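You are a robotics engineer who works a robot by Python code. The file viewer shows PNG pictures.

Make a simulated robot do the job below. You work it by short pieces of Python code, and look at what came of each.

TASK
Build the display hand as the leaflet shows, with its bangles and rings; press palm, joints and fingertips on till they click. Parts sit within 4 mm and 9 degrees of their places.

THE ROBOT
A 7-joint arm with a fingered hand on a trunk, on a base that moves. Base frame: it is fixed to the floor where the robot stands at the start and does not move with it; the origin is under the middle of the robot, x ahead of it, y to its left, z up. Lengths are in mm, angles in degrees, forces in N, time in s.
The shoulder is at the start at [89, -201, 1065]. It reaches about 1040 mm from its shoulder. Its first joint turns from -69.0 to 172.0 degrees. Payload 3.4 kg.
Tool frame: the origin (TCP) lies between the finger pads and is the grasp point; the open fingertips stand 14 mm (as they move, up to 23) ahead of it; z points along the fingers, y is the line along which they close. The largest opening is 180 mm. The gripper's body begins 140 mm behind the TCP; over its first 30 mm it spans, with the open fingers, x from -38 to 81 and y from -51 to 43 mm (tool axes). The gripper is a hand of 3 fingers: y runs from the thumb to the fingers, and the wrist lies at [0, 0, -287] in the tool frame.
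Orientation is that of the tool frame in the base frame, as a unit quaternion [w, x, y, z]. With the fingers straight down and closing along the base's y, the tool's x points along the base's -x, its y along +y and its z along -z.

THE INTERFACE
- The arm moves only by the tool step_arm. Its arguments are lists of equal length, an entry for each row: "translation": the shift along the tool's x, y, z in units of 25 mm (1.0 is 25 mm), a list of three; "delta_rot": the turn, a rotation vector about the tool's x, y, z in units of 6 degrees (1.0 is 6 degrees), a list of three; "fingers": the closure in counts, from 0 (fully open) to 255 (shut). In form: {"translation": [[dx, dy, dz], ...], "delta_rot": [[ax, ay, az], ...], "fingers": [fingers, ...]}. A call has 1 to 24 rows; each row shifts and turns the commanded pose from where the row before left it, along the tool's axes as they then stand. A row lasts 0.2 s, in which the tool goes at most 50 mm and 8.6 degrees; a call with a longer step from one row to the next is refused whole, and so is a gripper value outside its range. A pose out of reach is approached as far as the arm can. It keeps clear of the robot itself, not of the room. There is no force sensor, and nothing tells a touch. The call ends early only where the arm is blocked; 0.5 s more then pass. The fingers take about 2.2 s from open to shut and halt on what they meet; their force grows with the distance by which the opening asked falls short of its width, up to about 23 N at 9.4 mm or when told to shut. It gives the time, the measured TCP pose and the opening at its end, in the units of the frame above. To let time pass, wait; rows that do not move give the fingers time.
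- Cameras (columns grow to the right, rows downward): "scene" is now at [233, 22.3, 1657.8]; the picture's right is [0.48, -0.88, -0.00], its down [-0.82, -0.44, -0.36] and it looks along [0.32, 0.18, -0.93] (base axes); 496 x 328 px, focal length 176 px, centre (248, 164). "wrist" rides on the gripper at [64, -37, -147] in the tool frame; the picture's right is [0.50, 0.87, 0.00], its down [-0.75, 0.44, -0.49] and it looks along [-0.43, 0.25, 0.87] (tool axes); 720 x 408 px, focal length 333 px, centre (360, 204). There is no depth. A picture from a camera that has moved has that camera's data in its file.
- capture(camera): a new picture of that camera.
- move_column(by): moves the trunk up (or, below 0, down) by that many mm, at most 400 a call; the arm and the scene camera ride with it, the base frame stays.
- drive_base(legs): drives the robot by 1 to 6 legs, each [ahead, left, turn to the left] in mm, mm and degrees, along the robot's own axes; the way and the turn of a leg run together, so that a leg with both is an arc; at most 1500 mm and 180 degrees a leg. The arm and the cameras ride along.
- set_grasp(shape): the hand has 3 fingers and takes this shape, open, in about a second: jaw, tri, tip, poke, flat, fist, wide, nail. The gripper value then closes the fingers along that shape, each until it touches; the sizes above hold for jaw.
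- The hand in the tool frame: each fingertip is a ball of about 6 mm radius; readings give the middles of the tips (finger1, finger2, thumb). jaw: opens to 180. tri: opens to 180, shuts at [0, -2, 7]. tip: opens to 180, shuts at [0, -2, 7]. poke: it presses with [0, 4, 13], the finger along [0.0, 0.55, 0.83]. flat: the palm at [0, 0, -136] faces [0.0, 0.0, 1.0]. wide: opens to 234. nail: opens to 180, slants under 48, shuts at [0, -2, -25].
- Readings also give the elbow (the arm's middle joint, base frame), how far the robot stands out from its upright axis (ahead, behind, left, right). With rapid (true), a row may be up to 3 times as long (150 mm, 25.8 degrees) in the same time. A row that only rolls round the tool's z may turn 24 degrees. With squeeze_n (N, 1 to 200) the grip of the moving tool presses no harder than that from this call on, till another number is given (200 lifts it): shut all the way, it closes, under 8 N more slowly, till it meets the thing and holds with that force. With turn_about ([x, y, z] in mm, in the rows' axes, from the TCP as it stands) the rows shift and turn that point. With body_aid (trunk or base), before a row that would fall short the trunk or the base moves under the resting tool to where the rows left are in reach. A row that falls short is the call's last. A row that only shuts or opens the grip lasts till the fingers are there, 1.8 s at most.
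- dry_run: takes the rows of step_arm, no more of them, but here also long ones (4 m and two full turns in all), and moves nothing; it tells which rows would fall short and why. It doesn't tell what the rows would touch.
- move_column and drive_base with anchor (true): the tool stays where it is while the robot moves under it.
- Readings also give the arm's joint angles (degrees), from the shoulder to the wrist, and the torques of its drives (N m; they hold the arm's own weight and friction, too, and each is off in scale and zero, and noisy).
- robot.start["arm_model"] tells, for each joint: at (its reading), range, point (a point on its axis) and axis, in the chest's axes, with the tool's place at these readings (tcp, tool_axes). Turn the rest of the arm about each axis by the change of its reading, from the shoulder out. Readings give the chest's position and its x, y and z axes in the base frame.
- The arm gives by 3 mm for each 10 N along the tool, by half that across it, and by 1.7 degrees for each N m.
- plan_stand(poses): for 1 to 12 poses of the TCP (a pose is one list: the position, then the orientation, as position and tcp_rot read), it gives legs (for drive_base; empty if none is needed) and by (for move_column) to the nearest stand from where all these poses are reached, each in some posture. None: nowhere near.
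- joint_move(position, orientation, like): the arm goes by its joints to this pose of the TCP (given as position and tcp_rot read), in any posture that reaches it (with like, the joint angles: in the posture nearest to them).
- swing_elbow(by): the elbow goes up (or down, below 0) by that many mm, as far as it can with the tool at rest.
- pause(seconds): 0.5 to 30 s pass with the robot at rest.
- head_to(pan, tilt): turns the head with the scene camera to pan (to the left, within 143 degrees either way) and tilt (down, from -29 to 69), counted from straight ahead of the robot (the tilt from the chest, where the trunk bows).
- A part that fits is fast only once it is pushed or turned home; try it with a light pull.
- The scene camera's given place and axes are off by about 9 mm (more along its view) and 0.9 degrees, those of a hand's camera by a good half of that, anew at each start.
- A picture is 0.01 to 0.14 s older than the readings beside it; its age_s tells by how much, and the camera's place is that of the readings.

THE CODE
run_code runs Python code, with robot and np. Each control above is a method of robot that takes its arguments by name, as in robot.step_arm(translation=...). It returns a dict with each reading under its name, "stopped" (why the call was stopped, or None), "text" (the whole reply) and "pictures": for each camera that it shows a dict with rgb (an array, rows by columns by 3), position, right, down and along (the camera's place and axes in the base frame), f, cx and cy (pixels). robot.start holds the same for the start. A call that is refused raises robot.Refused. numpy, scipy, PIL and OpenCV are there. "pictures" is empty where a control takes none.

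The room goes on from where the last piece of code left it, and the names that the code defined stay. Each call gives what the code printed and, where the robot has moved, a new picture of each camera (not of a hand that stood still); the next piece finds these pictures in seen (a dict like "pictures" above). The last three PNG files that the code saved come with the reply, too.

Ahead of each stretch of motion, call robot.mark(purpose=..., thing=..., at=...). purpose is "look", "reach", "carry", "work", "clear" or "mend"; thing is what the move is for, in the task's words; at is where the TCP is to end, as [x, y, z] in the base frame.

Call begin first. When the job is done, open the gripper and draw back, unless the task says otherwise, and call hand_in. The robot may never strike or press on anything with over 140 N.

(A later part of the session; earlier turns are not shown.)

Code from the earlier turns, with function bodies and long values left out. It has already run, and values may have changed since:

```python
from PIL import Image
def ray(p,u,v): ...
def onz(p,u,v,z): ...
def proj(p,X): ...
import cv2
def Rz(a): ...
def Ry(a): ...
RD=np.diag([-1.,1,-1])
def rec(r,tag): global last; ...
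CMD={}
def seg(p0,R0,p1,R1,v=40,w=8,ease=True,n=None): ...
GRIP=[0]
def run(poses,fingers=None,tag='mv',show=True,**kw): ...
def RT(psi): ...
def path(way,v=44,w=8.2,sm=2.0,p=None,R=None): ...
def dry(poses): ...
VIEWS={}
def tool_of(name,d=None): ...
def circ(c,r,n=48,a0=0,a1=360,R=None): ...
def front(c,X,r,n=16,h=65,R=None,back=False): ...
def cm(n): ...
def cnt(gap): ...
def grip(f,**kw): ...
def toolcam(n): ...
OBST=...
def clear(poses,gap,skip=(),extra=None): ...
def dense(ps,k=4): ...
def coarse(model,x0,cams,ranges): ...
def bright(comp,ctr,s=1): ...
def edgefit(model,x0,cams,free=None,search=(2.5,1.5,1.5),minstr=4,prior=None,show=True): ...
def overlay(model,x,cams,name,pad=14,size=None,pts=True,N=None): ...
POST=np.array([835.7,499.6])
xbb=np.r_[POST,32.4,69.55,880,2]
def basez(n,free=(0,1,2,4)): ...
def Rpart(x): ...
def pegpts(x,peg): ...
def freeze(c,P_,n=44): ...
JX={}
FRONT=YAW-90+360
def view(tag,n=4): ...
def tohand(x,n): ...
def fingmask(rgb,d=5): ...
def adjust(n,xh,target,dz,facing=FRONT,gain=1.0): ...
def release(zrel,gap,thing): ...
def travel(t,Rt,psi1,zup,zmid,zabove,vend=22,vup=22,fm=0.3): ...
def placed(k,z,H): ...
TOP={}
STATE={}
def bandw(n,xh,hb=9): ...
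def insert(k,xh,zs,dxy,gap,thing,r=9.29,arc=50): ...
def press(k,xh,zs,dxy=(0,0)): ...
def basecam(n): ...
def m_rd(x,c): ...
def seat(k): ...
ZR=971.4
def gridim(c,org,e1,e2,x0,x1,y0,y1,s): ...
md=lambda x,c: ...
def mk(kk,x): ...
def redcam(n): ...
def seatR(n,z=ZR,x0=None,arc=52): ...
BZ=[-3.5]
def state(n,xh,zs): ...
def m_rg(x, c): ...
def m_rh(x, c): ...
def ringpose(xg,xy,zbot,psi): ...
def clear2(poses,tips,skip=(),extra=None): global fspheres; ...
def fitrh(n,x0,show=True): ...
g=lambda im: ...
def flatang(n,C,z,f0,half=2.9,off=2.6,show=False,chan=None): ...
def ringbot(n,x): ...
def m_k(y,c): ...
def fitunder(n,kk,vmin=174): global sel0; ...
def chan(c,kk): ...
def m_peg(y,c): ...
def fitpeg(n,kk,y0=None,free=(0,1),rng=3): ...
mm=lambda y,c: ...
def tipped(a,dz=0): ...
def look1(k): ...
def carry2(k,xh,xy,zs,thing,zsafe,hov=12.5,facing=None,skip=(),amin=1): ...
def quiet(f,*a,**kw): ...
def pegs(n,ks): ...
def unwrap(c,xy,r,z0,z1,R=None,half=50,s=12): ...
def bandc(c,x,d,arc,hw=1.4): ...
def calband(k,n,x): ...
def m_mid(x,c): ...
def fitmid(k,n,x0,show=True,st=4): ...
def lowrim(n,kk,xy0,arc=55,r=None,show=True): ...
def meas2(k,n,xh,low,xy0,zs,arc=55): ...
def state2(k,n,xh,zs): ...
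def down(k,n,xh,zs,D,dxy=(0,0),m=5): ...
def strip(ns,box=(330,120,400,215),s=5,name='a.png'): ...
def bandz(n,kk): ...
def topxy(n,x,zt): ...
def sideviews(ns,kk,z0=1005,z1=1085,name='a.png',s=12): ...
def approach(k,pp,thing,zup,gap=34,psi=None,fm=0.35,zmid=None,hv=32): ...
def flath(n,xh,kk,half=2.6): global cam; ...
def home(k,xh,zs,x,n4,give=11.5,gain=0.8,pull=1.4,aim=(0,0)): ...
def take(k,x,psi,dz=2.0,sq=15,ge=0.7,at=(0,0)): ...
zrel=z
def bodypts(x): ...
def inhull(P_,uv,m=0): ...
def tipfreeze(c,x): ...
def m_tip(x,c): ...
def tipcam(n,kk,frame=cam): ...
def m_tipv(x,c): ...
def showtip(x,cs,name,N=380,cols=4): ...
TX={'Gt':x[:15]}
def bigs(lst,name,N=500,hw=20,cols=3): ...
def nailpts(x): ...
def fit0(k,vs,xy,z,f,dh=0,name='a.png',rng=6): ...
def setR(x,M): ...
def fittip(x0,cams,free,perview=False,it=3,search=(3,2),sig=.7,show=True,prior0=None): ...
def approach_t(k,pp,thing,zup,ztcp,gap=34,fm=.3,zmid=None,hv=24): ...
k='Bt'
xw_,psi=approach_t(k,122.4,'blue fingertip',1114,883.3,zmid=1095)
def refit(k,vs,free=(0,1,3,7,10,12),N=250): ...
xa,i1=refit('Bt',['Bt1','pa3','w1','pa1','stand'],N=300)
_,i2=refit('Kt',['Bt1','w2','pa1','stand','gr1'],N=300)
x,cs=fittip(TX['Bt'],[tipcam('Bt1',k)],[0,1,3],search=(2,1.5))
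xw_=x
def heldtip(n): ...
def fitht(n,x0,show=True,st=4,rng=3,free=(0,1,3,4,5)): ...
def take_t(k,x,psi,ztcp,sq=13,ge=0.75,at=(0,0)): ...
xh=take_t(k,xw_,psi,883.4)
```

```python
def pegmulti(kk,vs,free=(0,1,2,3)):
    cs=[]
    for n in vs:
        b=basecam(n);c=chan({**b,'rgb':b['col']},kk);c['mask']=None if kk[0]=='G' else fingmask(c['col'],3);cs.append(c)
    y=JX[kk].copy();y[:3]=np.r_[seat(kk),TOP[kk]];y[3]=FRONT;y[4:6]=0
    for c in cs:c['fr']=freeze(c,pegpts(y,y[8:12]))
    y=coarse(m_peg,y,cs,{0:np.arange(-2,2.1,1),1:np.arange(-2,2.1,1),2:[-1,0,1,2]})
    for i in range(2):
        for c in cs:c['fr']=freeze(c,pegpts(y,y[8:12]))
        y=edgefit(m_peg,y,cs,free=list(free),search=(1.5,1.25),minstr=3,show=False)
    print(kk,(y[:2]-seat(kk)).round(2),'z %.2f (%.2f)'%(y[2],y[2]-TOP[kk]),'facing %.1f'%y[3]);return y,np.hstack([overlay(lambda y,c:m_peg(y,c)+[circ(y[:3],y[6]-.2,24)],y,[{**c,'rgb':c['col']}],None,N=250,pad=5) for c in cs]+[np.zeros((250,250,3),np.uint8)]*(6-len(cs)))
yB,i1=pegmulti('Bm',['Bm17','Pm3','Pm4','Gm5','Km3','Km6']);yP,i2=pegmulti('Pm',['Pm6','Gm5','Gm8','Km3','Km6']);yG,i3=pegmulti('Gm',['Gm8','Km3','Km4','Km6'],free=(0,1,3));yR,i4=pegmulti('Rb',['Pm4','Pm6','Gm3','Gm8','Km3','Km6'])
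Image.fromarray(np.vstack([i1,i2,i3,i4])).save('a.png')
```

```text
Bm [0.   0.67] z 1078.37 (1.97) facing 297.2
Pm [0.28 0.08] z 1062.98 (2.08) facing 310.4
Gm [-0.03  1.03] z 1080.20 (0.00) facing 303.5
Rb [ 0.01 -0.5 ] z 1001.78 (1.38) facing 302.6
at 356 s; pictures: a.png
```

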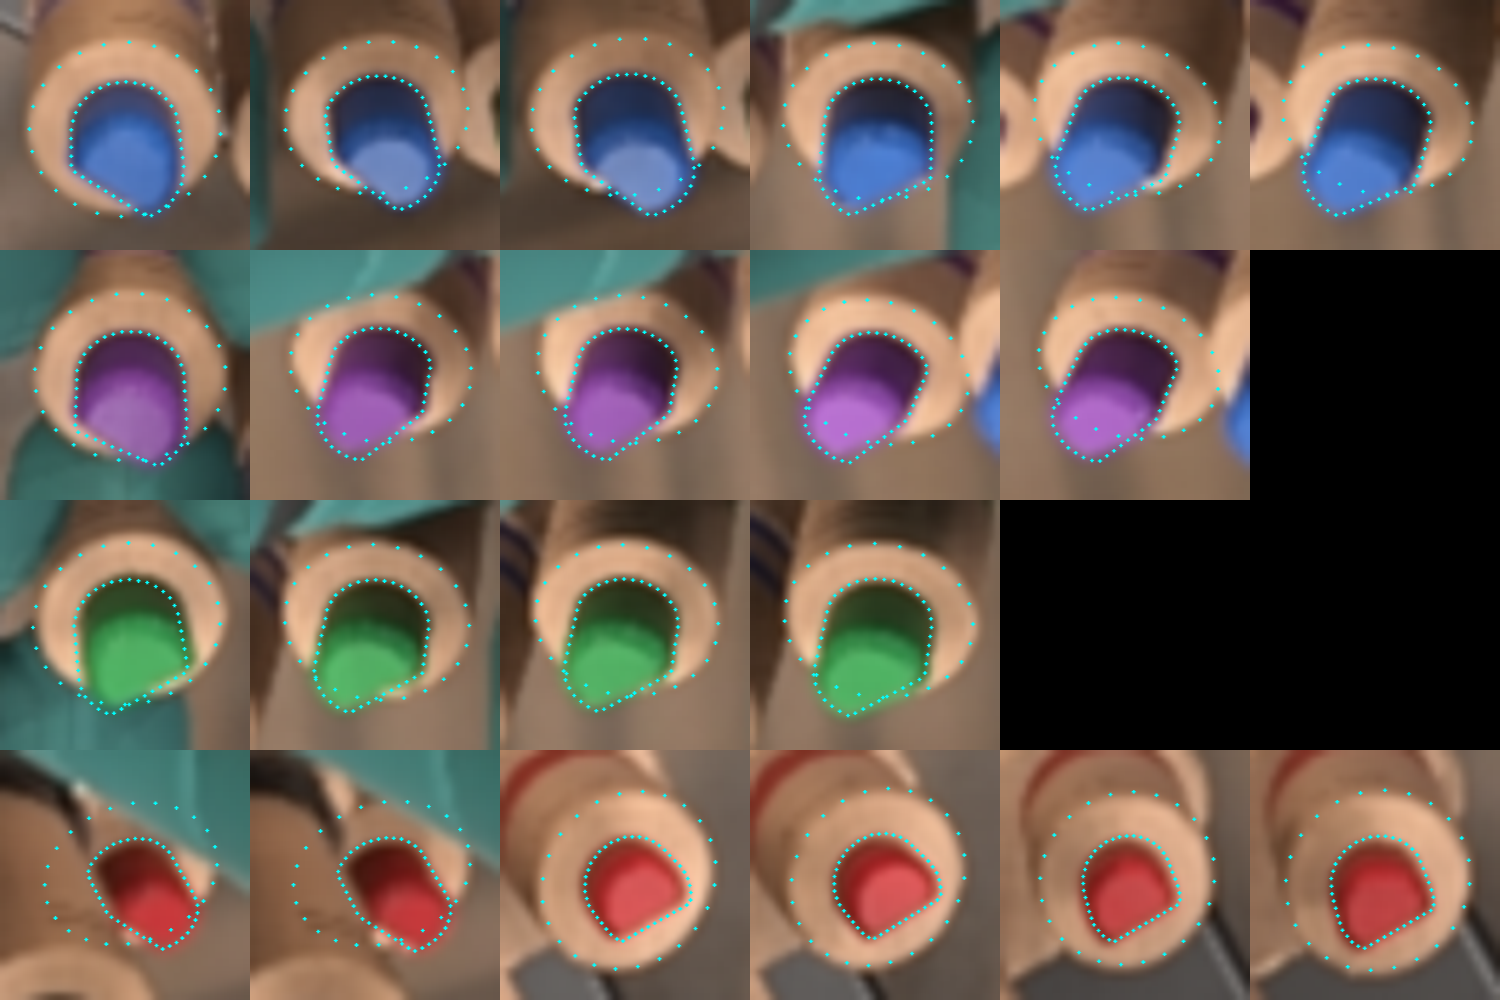

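```python
for kk,zz,low in[('Bm',1077.7,'Bb'),('Pm',1062.2,'Pb'),('Gm',1081.3,'Gb'),('Km',1071.8,'Kb')]:placed(kk,zz-10,10)
placed('Rb',ZR,29.8)
for kk in['Bm','Pm','Gm','Km','Rb']:JX[kk][10]=9.3
xh[2]-=0.5;xh[:2]+=[-.2,0];xh[4]=-2
def bot_t(n,xh):
    p,R=tool_of(n);M=R@RD@Rpart(xh);return p+R@RD@xh[:3],np.degrees(np.arctan2(M[1,0],M[0,0]))%360,np.degrees(M[:2,2])
def asjoint(xh):
    H=xh[7]+xh[8];y=np.zeros(12);y[:3]=xh[:3]+Rpart(xh)@[0,0,H];y[3:6]=xh[3:6];y[6]=xh[6];y[7]=H;return y
carry2(k,asjoint(xh),seat('B')+[0,2.0],TOP['Bm'],'blue fingertip',1100,hov=13,facing=301.5,skip=['Bm'],amin=0.5)
def meas_t(k,n,xh,low,xy0,refs=(),arc=45):
    x,c=fitht(n,xh,rng=1.5);B,f,tl=bot_t(n,x);b=basez(n);xy1=xy0+b[:2]-POST;xs,m,cc=lowrim(n,low,xy1,arc=arc,show=False)
    print('bottom',B.round(2),'facing %.1f'%f,'tilt',tl.round(1),'| rim',xs[:2].round(2),'by base',xy1.round(2),'| offset',(xs[:2]-B[:2]).round(2),(xy1-B[:2]).round(2),'gap %.1f'%(B[2]-TOP[low]),'| base',(b-xbb)[[0,1,4]].round(2),'err',(tool_of(n)[0]-CMD['p']).round(1),pegs(n,refs))
    p_,R_=tool_of(n);L_=lambda X:RD@R_.T@(X-p_);mm_=lambda y,c_:m_tip(x,c_)+[front(c_,L_(xs),JX[low][6]-.25,18,arc),front(c_,L_(xs),4.72,10,arc)]
    Image.fromarray(np.hstack([overlay(mm_,x,[{**c,'rgb':g(c['rgb'])}],None,N=700,pad=14,pts=pt) for pt in(True,False)])).save('a.png');return x,xs,B
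x3,xs,B=meas_t(k,'Bt3',xh,'Bm',seat('B')+[0,.7],['Pm','Km'])
```

```text
psi 120.0 26 every row is in reach [((13.2, 88), 'Gm'), ((25.7, 99), 'Pm'), ((28.2, 99), 'Bb')] [((9.3, 0), 'Gm'), ((14.7, 0), 'Pm'), ((23.9, 0), 'Bb')]
t 363.1 pos [845.1, 504.6, 1112.1] err [-2.05 -2.42 -0.23] ang [ 0.08 -0.08  0.15] gap 12.7 q [83.6, 52.9, -56.1, 49.5, -112.6, 109.8, 8.4] chest [62.8, 405.6, 1317.9]
fit [1.31, -0.47, -21.63, 176.62, -0.37, 2.53, 8.08, 13.0, 10.75, 7.93, 17.6, 6.42, 11.1, 0.7, 10.64] sd [0.16, 0.34, 1.19, 1.43, 0.38] n ['36/91'] mad 0.07
bottom [ 844.27  505.59 1090.87] facing 296.8 tilt [-0.1  3.1] | rim [846.77 506.44] by base [846.18 506.41] | offset [2.5  0.85] [1.91 0.82] gap 13.2 | base [ 0.3  -0.35  0.36] err [-2.1 -2.4  0.2] {'Pm': array([0.2 , 0.12]), 'Km': array([-1.07, -1.28])}
at 363 s; pictures: scene, wrist, a.png
```

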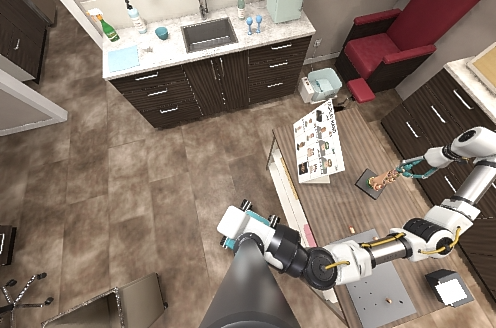

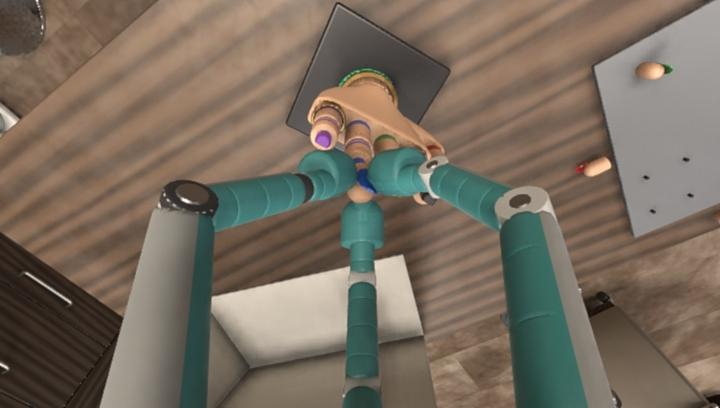

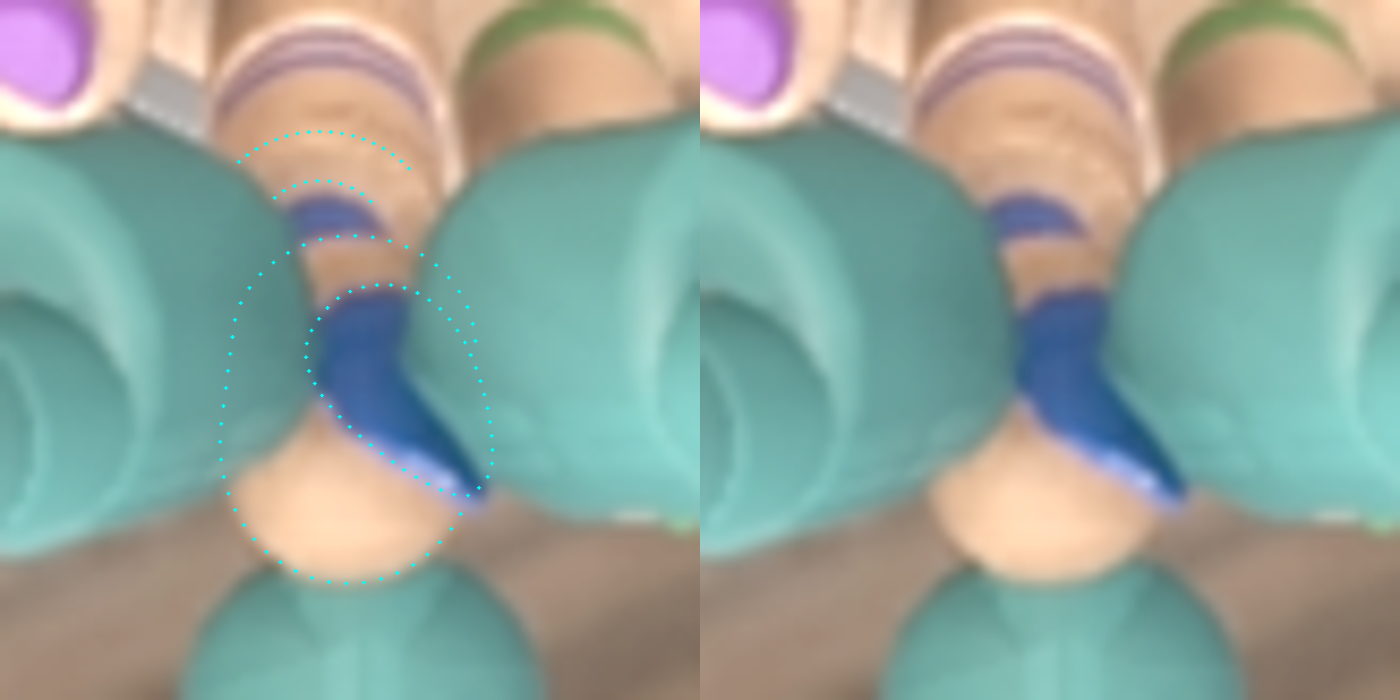

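```python
def pegarc(n,kk,xy0,arc=50):
    c=chan(cm(n),kk);c['mask']=fingmask(c['col'],3) if kk[0]!='G' else None;m=lambda x,c:[bright(front(c,x[:3],4.72,12,arc),x[:3])]
    x=coarse(m,np.r_[xy0,TOP[kk]],[c],{0:np.arange(-1.5,1.6,.5),1:np.arange(-1.5,1.6,.5)});return edgefit(m,x,[c],free=[0,1],search=(1.25,1),minstr=2,show=False,prior=lambda x:(x[:2]-xy0)*.15)
print(pegarc('Bt3','Bm',seat('B')+[.3,.4]))
xh=x3.copy();xh[4:6]*=.75
t,Rt=adjust('Bt3',asjoint(xh),[845.85,506.5],-2.2,facing=301,gain=0.85);print(t-CMD['p'])
robot.mark(purpose='work',thing='blue fingertip',at=[float(t[0]),float(t[1]),float(t[2]-11)])
r=run(seg(CMD['p'],CMD['R'],t,Rt,n=2));view('Bt3b',n=12)
x3,xs,B=meas_t(k,'Bt3b',xh,'Bm',seat('B')+[0,.7],['Pm','Km']);pa=pegarc('Bt3b','Bm',seat('B')+[0,.7]+basez('Bt3b')[:2]-POST);print(pa,pa[:2]-B[:2])
```

```text
[ 845.87  506.64 1077.7 ]
[ 1.38 -0.13 -2.26]
t 365.0 pos [847.2, 504.9, 1109.9] err [-1.33 -1.99 -0.17] ang [-0.07  0.09  0.05] gap 12.6 q [82.5, 54.1, -55.3, 50.1, -110.8, 108.3, 4.2] chest [62.8, 405.6, 1317.9]
fit [1.44, -0.55, -21.63, 176.86, -0.92, 2.24, 8.08, 13.0, 10.75, 7.93, 17.6, 6.42, 11.1, 0.7, 10.64] sd [0.17, 0.44, 1.2, 1.8, 0.4] n ['38/91'] mad 0.11
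bottom [ 846.16  506.24 1087.97] facing 301.1 tilt [-0.5  0.1] | rim [846.1  505.25] by base [846.55 505.76] | offset [-0.05 -0.98] [ 0.4  -0.48] gap 10.3 | base [ 0.68 -1.   -0.02] err [-1.4 -2.6 -0.5] {'Pm': array([ 1.09, -1.06]), 'Km': array([-0.51, -2.07])}
[ 846.07  505.53 1077.7 ] [-0.09 -0.7 ]
at 365 s; pictures: scene, wrist, a.png
```

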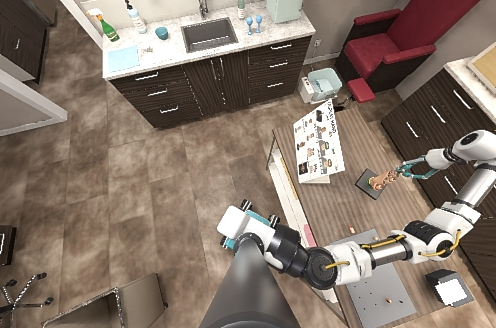

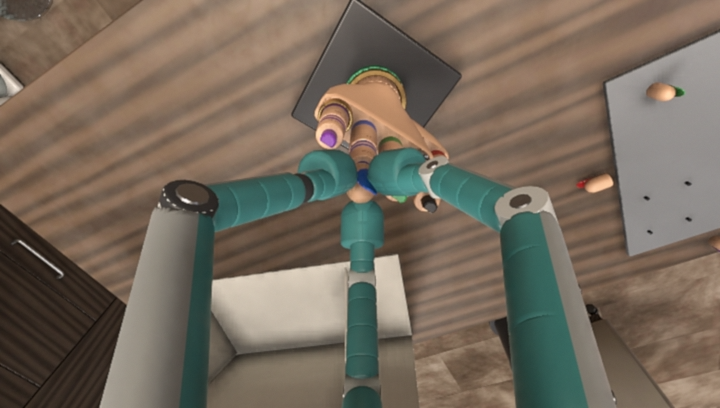

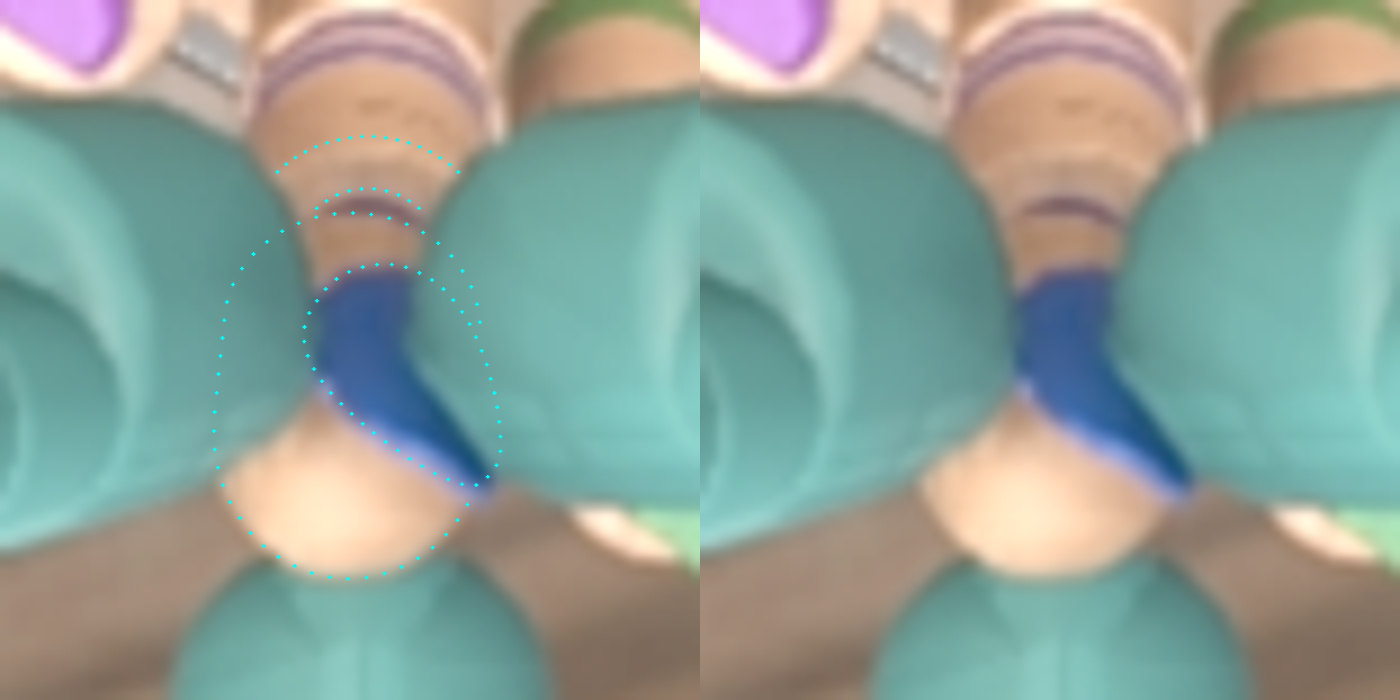

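```python
xh=x3.copy()
def state_t(n,xh,zs):
    x,c=fitht(n,xh,show=False,rng=2.25);p,R=tool_of(n);b=basez(n);zt=p[2]-(b[4]-880-BZ[0])
    mid=lambda y:y[:3]+Rpart(y)@[0,0,y[7]+2]
    tc=toolcam(n);o,d=ray(tc,*proj(tc,mid(x)));hz=np.r_[o[:2]-mid(xh)[:2],0];hz/=np.linalg.norm(hz);s=((mid(xh)-o)@hz)/(d@hz);sl=(o+s*d)[2]-mid(xh)[2]
    B,f,tl=bot_t(n,x);STATE.update(zt=zt,give=zt-CMD['p'][2],slip=sl,gap=zt+sl+xh[2]-zs)
    STATE['off']=onz(basecam(n),*proj(tc,mid(x)),zt+sl+mid(xh)[2])[:2];STATE['off0']=onz(basecam(n),*proj(tc,mid(x)),zs+x[7]+2)[:2]
    print(f'{n} tool z {zt:.2f} give {zt-CMD["p"][2]:.2f} (read {p[2]-CMD["p"][2]:.1f}) err {np.round(p[:2]-CMD["p"][:2],1)} | in hand dxy {np.round(mid(x)[:2]-mid(xh)[:2],2)} slip {sl:.2f} | facing {f:.1f} tilt {tl.round(1)} | gap {STATE["gap"]:.2f} | off',(STATE['off']-seat(k)).round(2),'if seated',(STATE['off0']-seat(k)).round(2),'tq',last['joint torques'][:3]);return x
def down_t(n,xh,zs,D,dxy=(0,0),m=5):
    p=CMD['p'].copy();Rt=CMD['R'];s=np.linspace(0,1,m+1)[1:]
    run([(p+np.r_[np.array(dxy)*min(1,2*a),-D*a],Rt) for a in s],show=False);view(n,n=12);return state_t(n,xh,zs)
zs=TOP['Bm'];x=down_t('Bt4',xh,zs,8.5,(-.2,-.8));strip(['Bt3b','Bt4'],box=(325,120,400,215),s=8)
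```

```text
Bt4 tool z 1104.95 give 3.38 (read 3.4) err [-1.5 -1.1] | in hand dxy [0.13 0.03] slip 0.25 | facing 300.8 tilt [0.4 0.8] | gap 5.87 | off [-0.79  0.93] if seated [-3.63  2.41] tq [17.35, 2.91, 5.89]
at 367 s; pictures: scene, wrist, a.png
```

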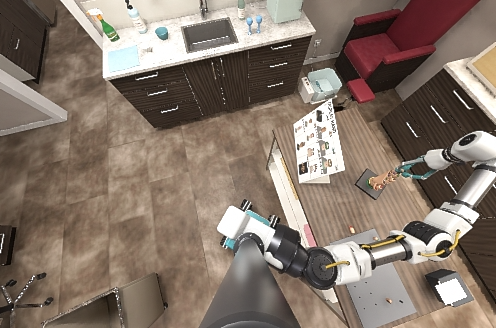

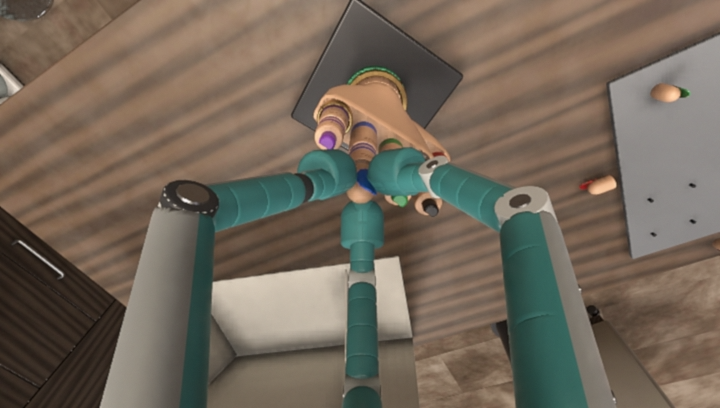

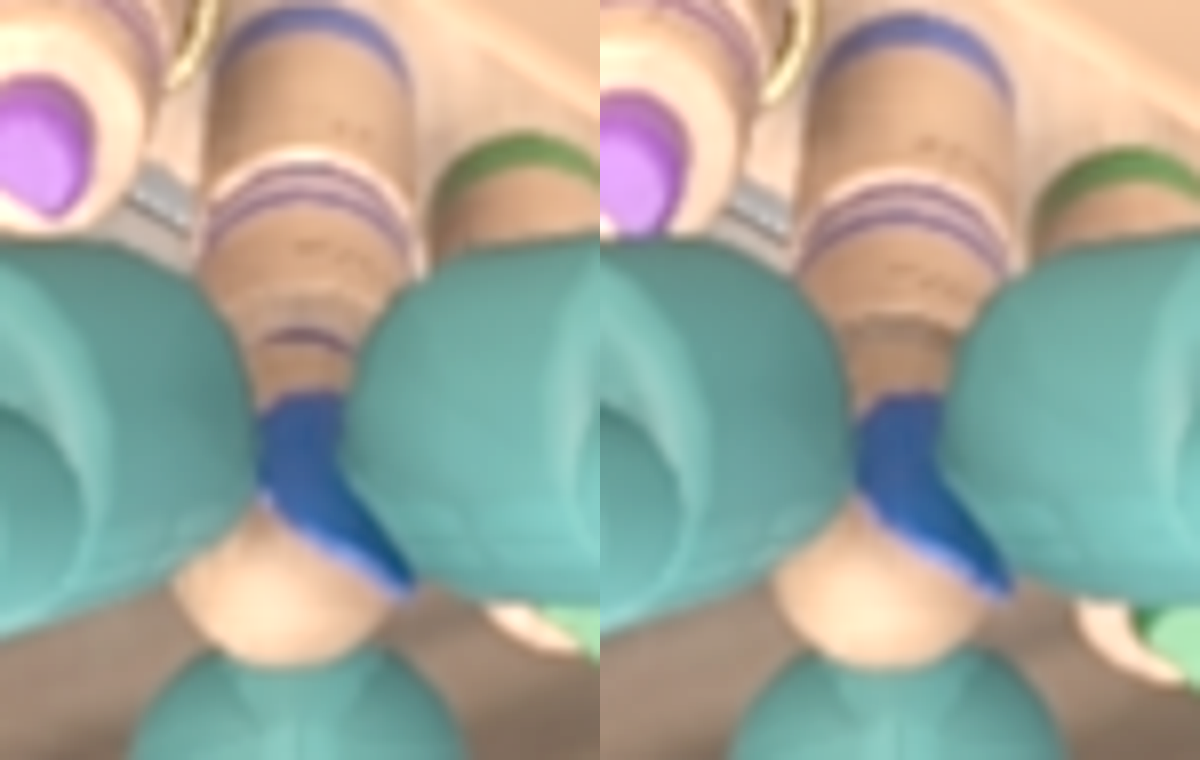

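```python
def home_t(k,xh,zs,give=12,gain=0.8,pull=1.2,aim=(0,0)):
    off=STATE['off']-seat(k)-aim;D=STATE['gap']+1.4-STATE['give']+give;x=down_t(k+'5',xh,zs,D,-gain*off,m=6);return x
def pull_t(k,xh,zs,pull=1.2,dxy=(0,0)):
    z=STATE['zt']+0.135*STATE['give'];p=CMD['p']+np.r_[dxy,0];Rt=CMD['R']
    run([(np.r_[p[:2],zz],Rt) for zz in(z-6,z-2,z+pull+.25)],show=False);view(k+'6',n=12);x=state_t(k+'6',xh,zs);print('neutral',round(z,2));return z,x
x=home_t(k,xh,zs)
if STATE['gap']<1.5 and STATE['give']>8:z,x=pull_t(k,xh,zs)
sideviews([n for n in['Bt3b','Bt4','Bt5','Bt6'] if n in VIEWS],'B',1010,1110,s=10)
```

```text
Bt5 tool z 1098.61 give 12.93 (read 12.6) err [-2.3 -0.4] | in hand dxy [1.09 0.45] slip 2.26 | facing 300.1 tilt [-3.5 -1.6] | gap 1.55 | off [-0.79  0.16] if seated [-1.53  0.56] tq [8.39, 2.08, 1.08]
at 368 s; pictures: scene, wrist, a.png
```

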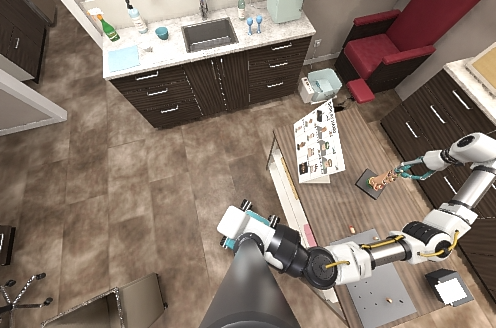

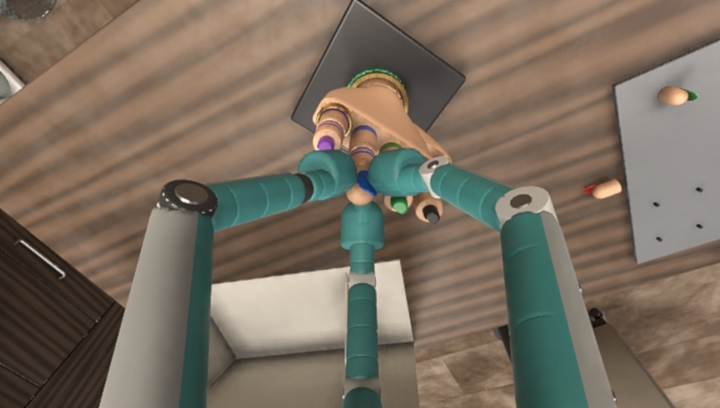

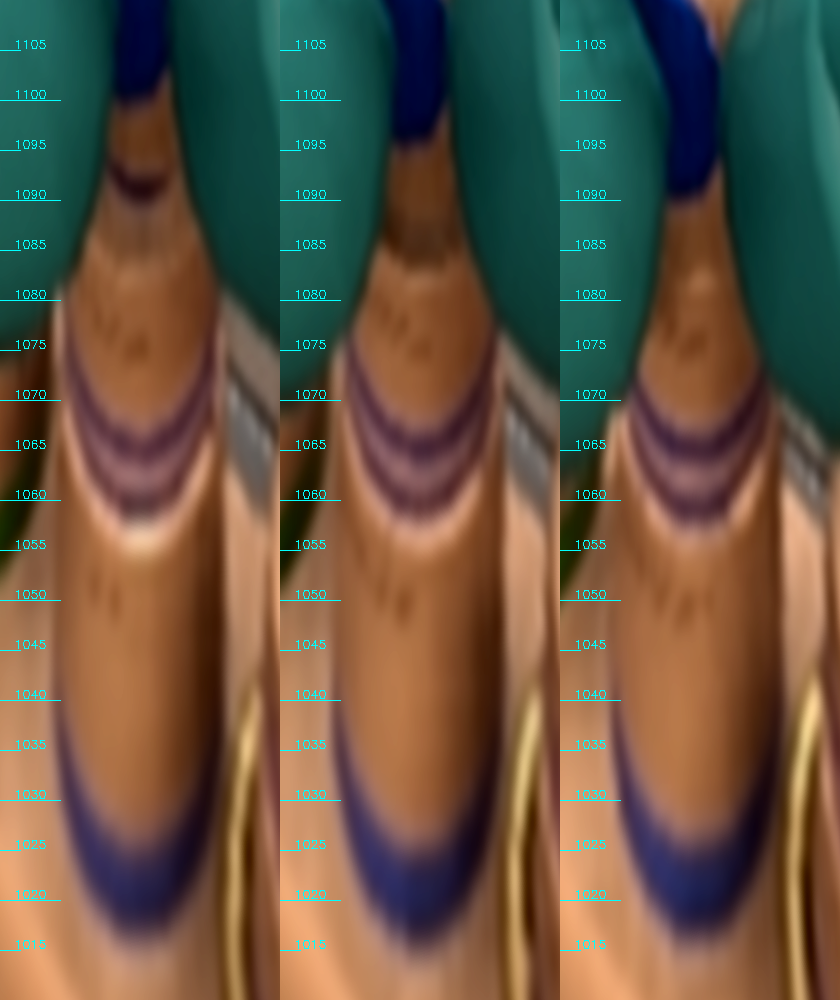

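```python
z,x=pull_t(k,xh,zs,dxy=(.3,0));sideviews(['Bt4','Bt5','Bt6'],'B',1010,1110,s=10)
```

```text
Bt6 tool z 1100.37 give -1.44 (read -1.2) err [-1.2 -1.2] | in hand dxy [0.6  0.38] slip 1.39 | facing 301.1 tilt [0.8 0.3] | gap 2.43 | off [ 0.88 -0.65] if seated [-0.31 -0.04] tq [22.82, 5.27, 8.97]
neutral 1100.36
at 369 s; pictures: scene, wrist, a.png
```

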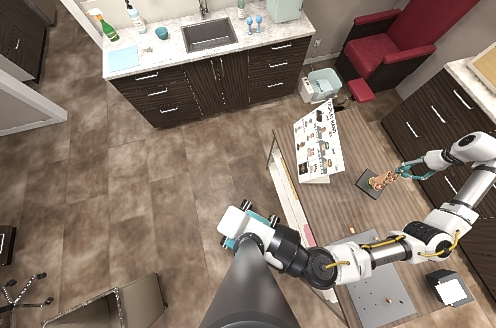

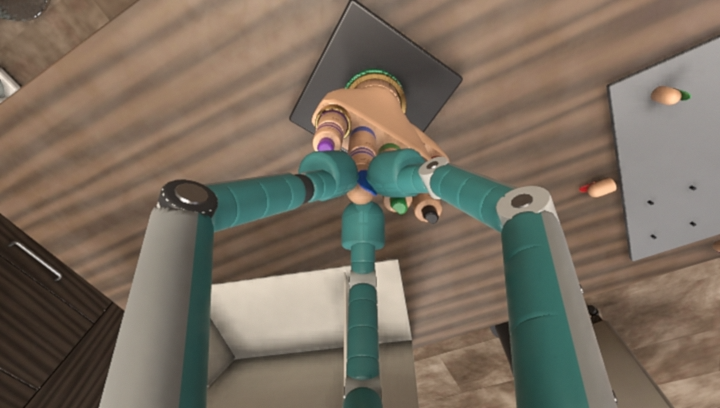

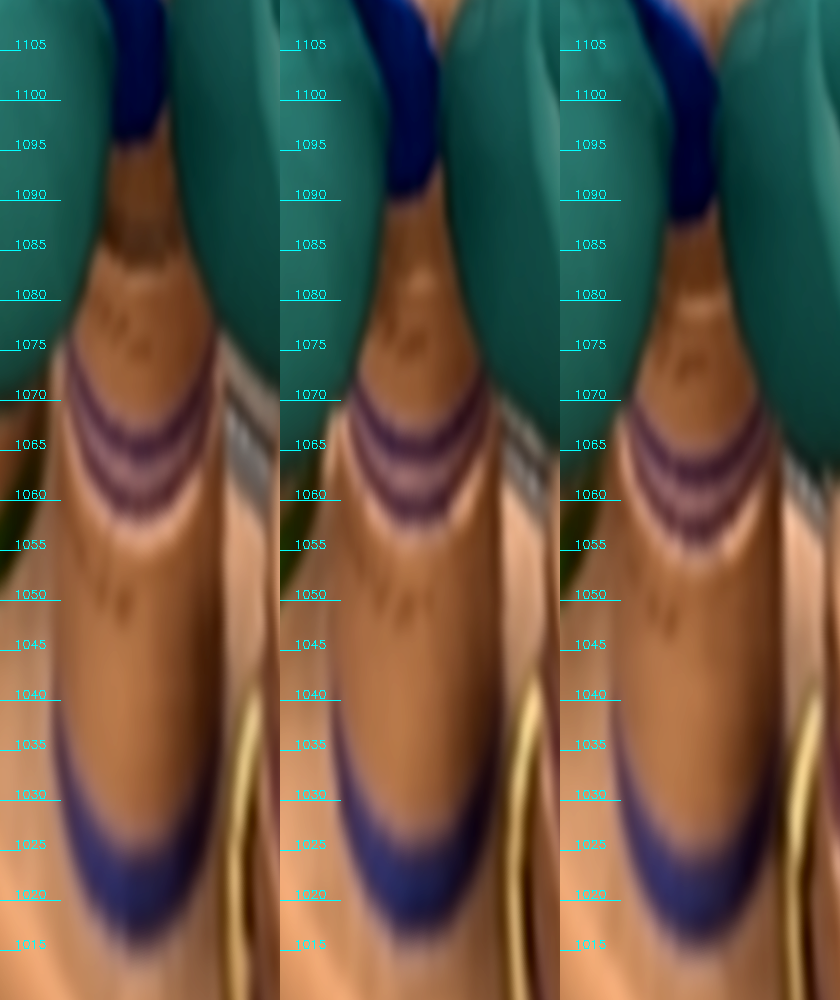

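```python
def placed_t(k,zs):
    x=TX[k];OBST[k]=[(*seat(k),8.6 if k!='Rt' else 9.7,zs+x[7]+x[8]),(*(seat(k)+5*(Rz(FRONT)@[1,0,0])[:2]),4.5,zs+x[10]+x[12]+.5)]
release(z+.1,33,'blue fingertip');placed_t('Bt',1078.2);view('Bt7',n=12)
k='Pt';TX[k][[10,12]]=[15.6,10.8];xw_,psi=approach_t(k,122.4,'purple fingertip',1138,880.6,gap=33,zmid=1120)
```

```text
psi -29.6 25 every row is in reach [((6.5, 0), 'Bt'), ((12.5, 97), 'Pt'), ((13.8, 0), 'Bm')] [((27.2, 0), 'pins'), ((175.5, 0), 'Rt'), ((210.2, 0), 'Gt')]
t 377.5 pos [431.7, 135.0, 905.4] err [-0.68 -2.25  0.8 ] ang [ 0.11 -0.03  0.17] gap 32.3 q [63.5, 136.0, -107.1, 134.7, -102.6, 50.8, 166.5] chest [58.8, 402.0, 1318.1]
fit [432.47, 136.88, 862.0, 149.66, 0.0, 0.0, 8.08, 10.32, 10.75, 7.93, 15.6, 6.42, 10.8, 0.7, 10.64] sd [0.07, 0.08, 1.23] n ['84/91'] mad 0.23
prior [432.38 137.25 862.   150.4 ] err [-0.73 -2.3   0.87]
at 377 s; pictures: scene, wrist, a.png
```

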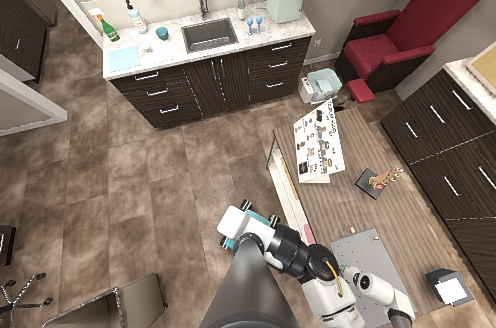

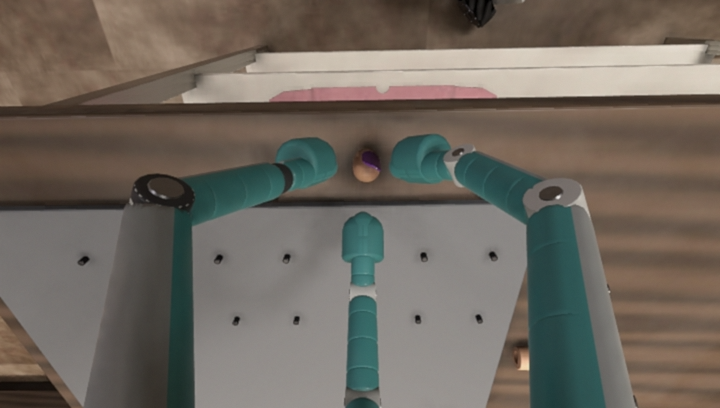

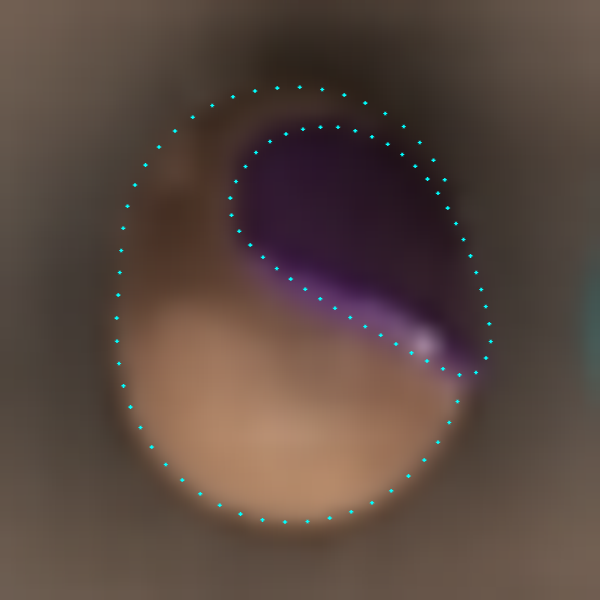

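```python
xh=take_t(k,xw_,psi,880.5)
```

```text
t 380.2 pos [432.3, 137.8, 880.3] err [-0.72 -0.8   0.06] ang [ 0.19 -0.17  0.17] gap 12.7 q [64.7, 132.3, -111.0, 133.1, -106.7, 49.0, 170.0] chest [58.6, 402.2, 1318.2]
tips [[10.3, 4.8, 7.5], [-11.3, 5.0, 7.3], [0.1, -9.8, 6.3]]
was at [  0.26  -1.38 -18.49 179.07]
fit [0.04, -0.47, -18.59, 180.41, 0.0, 0.0, 8.08, 10.32, 10.75, 7.93, 15.6, 6.42, 10.8, 0.7, 10.64] sd [0.06, 0.06, 0.95] n ['87/91'] mad 0.21
fit [2.48, -0.6, -18.59, 186.41, -9.66, -5.48, 8.08, 10.32, 10.75, 7.93, 15.6, 6.42, 10.8, 0.7, 10.64] sd [0.23, 0.55, 1.33, 2.69, 0.65] n ['48/89'] mad 0.15
at 380 s; pictures: scene, wrist, a.png
```

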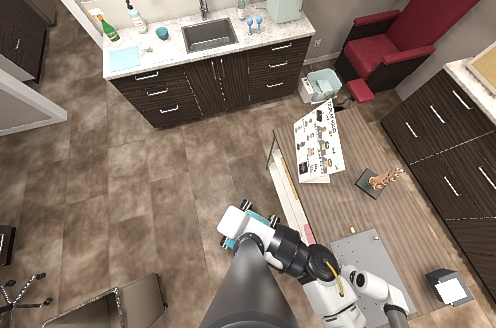

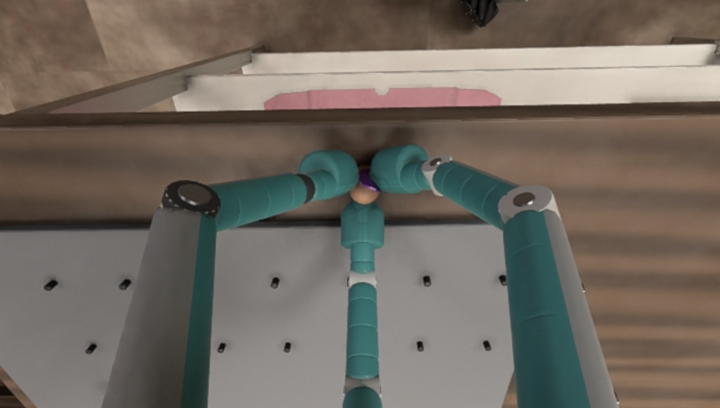

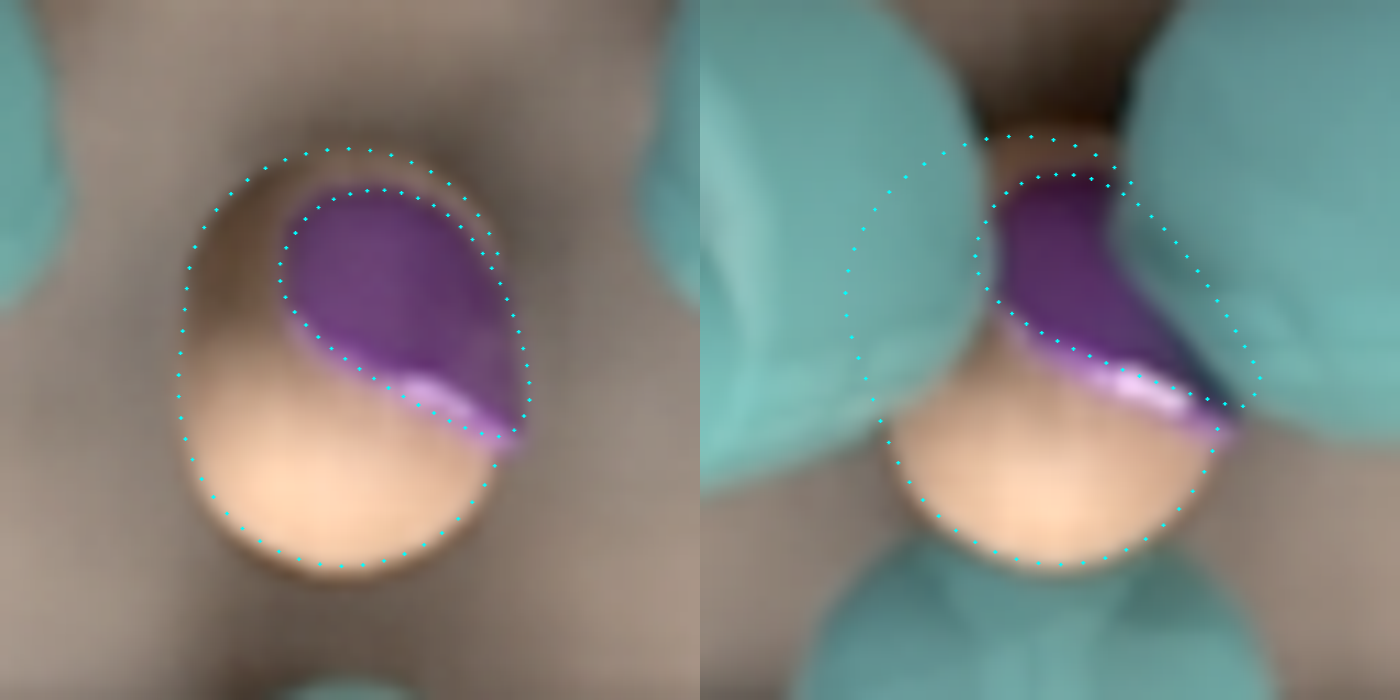

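```python
def tipcams(n,kk):
    c=heldtip(n);a=c['rgb'].astype(np.float32);R_,G_,B_=a[...,0],a[...,1],a[...,2];S=R_+G_+B_+30
    w={'P':(B_-G_)/S*900+100,'B':(B_-R_)/S*500+100,'G':(G_-R_)/S*500+100,'K':200-(R_-B_)/S*900,'R':(R_-G_)/S*400}[kk[0]]
    hi=cv2.dilate(((B_>170)&(B_>R_-25)).astype(np.uint8),np.ones((3,3),np.uint8))
    return [{**c,'part':'b'},{**c,'part':'n','rgb':np.repeat(np.clip(w,0,255)[...,None],3,2),'col':c['rgb'],'mask':c['mask']|hi}]
def fitht(n,x0,show=True,st=2.0,rng=3,free=(0,1,3,4,5)):
    cs=tipcams(n,k);x=coarse(m_tip,x0,[tipfreeze(c,x0) for c in cs],{0:np.arange(-rng,rng+.1,.75),1:np.arange(-rng,rng+.1,.75)})
    if 3 in free:x=coarse(m_tip,x,[tipfreeze(c,x) for c in cs],{3:np.arange(-12,12.1,4),0:[-.4,0,.4],1:[-.4,0,.4]})
    x1=x.copy();x,cs=fittip(x,cs,free,search=(1.5,1.25),prior0=lambda x:np.r_[np.repeat(x[4:6]*.3/st/2,4),(x[6:15]-x1[6:15])*.3],show=show,it=3);return x,{**cs[0],'part':'both'}
x0=tohand(xw_,'Pt2a');x0[2]=-18.6;x0[4:6]=0;x0[3]=180
x0,c0=fitht('Pt2a',x0,free=(0,1,7,10,11,12));x1,c1=fitht('Pt2',x0)
Image.fromarray(np.hstack([overlay(m_tip,a,[{**b,'rgb':g(b['rgb'])}],None,size=26,N=700) for a,b in[(x0,c0),(x1,c1)]])).save('a.png')
```

```text
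fit [0.13, -0.53, -18.6, 180.0, 0.0, 0.0, 8.08, 10.66, 10.75, 7.93, 15.75, 6.41, 11.19, 0.7, 10.64] sd [0.09, 0.06, 0.22, 0.28, 0.14, 0.18] n ['47/47', '44/44'] mad 0.11
fit [1.06, 0.97, -18.6, 182.09, -1.51, 0.46, 8.08, 10.66, 10.75, 7.93, 15.75, 6.41, 11.19, 0.7, 10.64] sd [0.18, 0.31, 1.18, 1.46, 0.46] n ['20/47', '24/44'] mad 0.07
at 380 s; pictures: a.png
```

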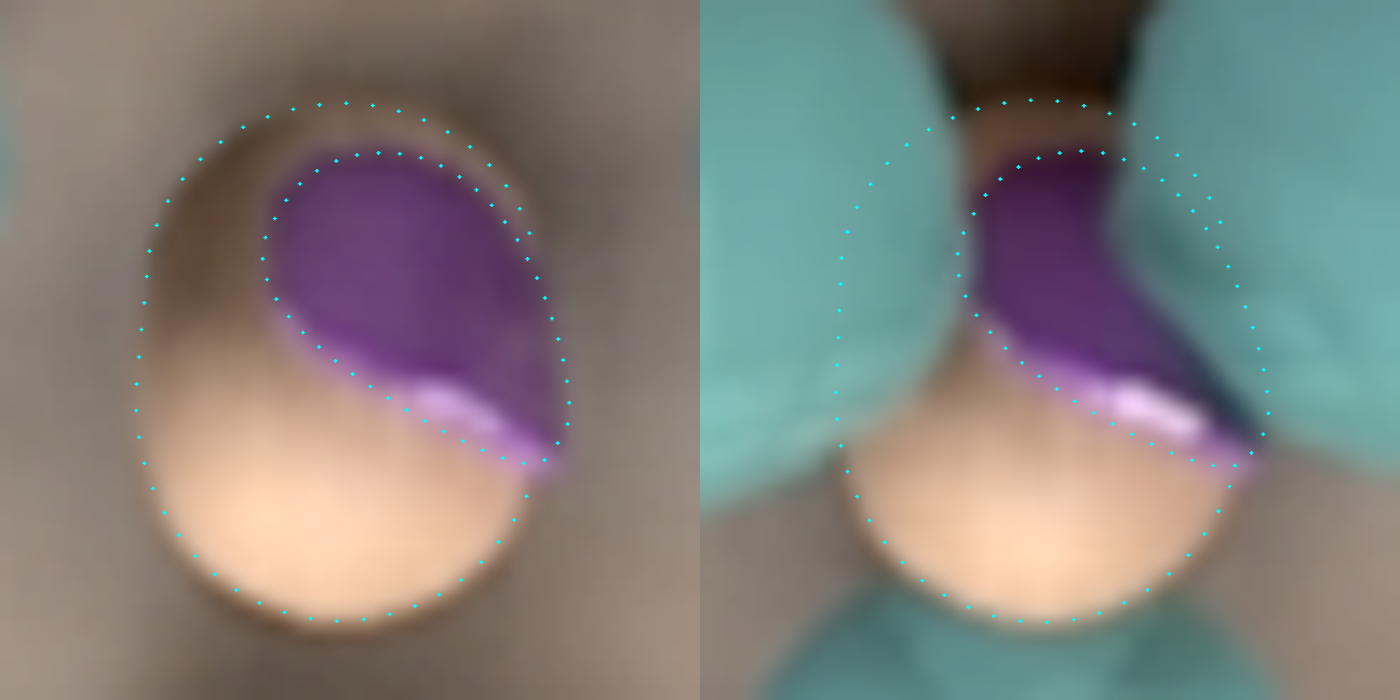

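```python
xh=x1.copy();xh[2]-=.5;xh[:2]+=[-.2,-.1];xh[4:6]*=.6;TOP['Pm']=1062.6;zs=TOP['Pm']
carry2(k,asjoint(xh),seat('P')+[1.6,2.0],zs,'purple fingertip',1118,hov=13,facing=302.4,skip=['Pm'],amin=2.5)
x3,xs,B=meas_t(k,'Pt3',xh,'Pm',seat('P')+[.2,.1],['Gm','Km']);pa=pegarc('Pt3','Pm',seat('P')+[.2,.1]+basez('Pt3')[:2]-POST);print(pa,pa[:2]-B[:2])
```

```text
psi 120.3 28 every row is in reach [((4.9, 107), 'Bt'), ((10.7, 107), 'Bm'), ((22.2, 107), 'Bb')] [((4.9, 0), 'Bt'), ((5.4, 0), 'Bm'), ((15.9, 0), 'Pb')]
t 387.7 pos [867.5, 518.2, 1096.3] err [-1.85 -2.57  1.62] ang [ 0.32 -0.05 -0.15] gap 11.8 q [83.6, 49.4, -55.9, 41.9, -115.0, 105.8, 4.3] chest [62.1, 405.8, 1321.6]
fit [0.69, 1.23, -19.1, 182.81, 0.66, 0.78, 8.08, 10.66, 10.75, 7.93, 15.75, 6.41, 11.19, 0.7, 10.64] sd [0.16, 0.27, 1.16, 1.34, 0.42] n ['20/47', '23/44'] mad 0.06
bottom [ 866.3   518.72 1077.37] facing 303.1 tilt [1. 1.] | rim [866.85 518.34] by base [866.29 519.19] | offset [ 0.55 -0.38] [-0.01  0.47] gap 14.8 | base [-0.18  0.09  0.38] err [-1.4 -2.   1.8] {'Gm': array([-1.75, -0.5 ]), 'Km': array([-2.54, -1.2 ])}
[ 866.2   518.87 1062.6 ] [-0.1   0.15]
at 388 s; pictures: scene, wrist, a.png
```

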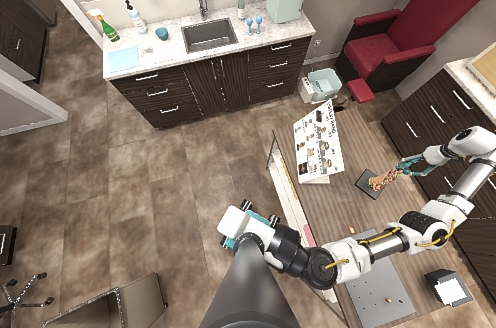

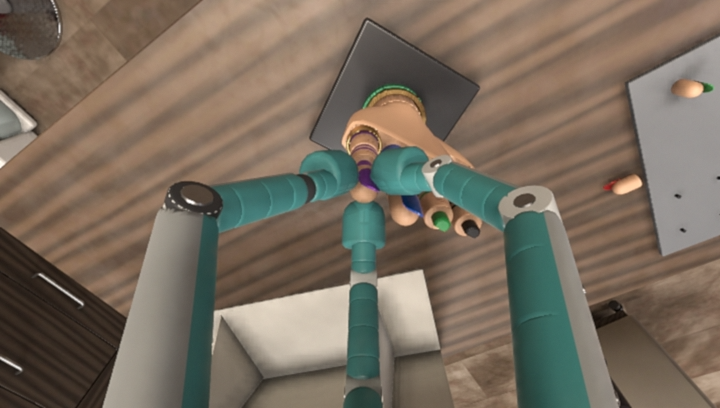

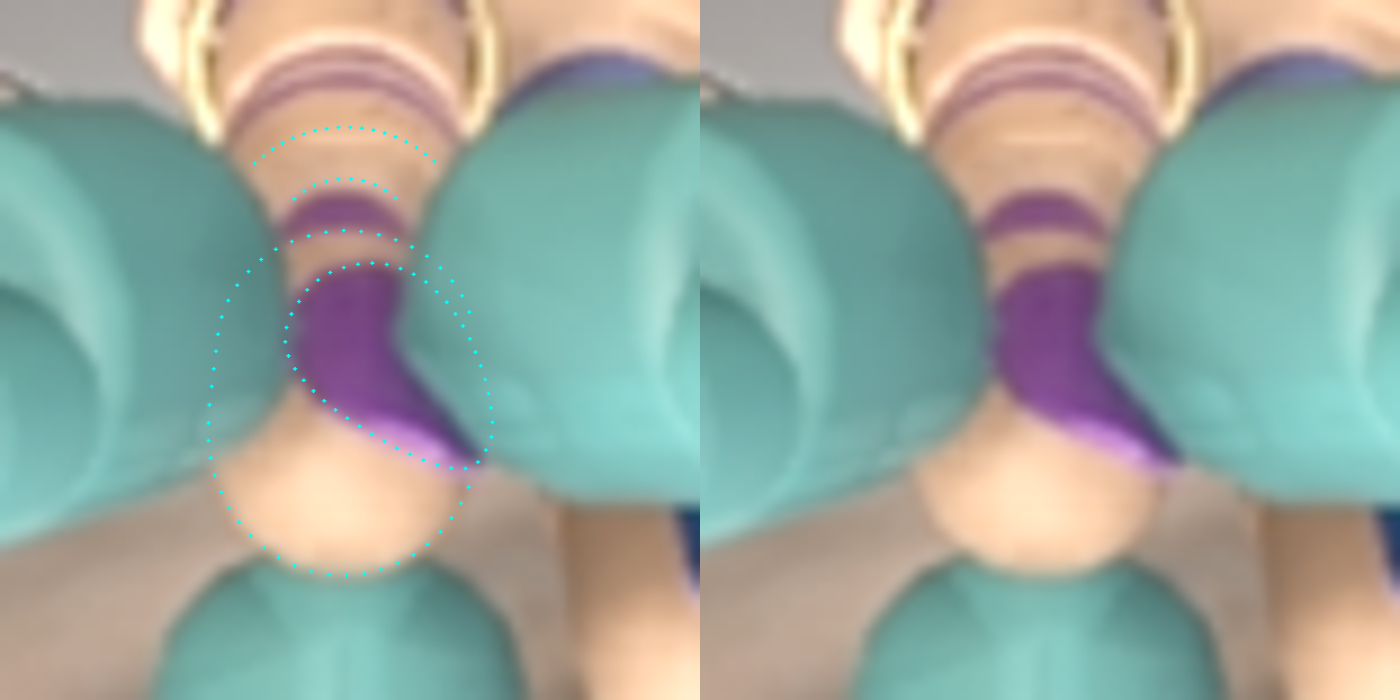

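```python
xh=x3.copy();robot.mark(purpose='work',thing='purple fingertip',at=[float(CMD['p'][0]),float(CMD['p'][1]),float(CMD['p'][2]-13)])
x=down_t('Pt4',xh,zs,11.8,(-.1,-.2));strip(['Pt3','Pt4'],box=(325,120,400,215),s=8)
```

```text
Pt4 tool z 1086.94 give 4.06 (read 4.1) err [-0.9 -1.4] | in hand dxy [0.4  0.71] slip 1.39 | facing 303.3 tilt [ 0.4 -0.3] | gap 6.63 | off [ 0.61 -0.18] if seated [-2.45  1.46] tq [18.64, 2.11, 5.31]
at 389 s; pictures: scene, wrist, a.png
```

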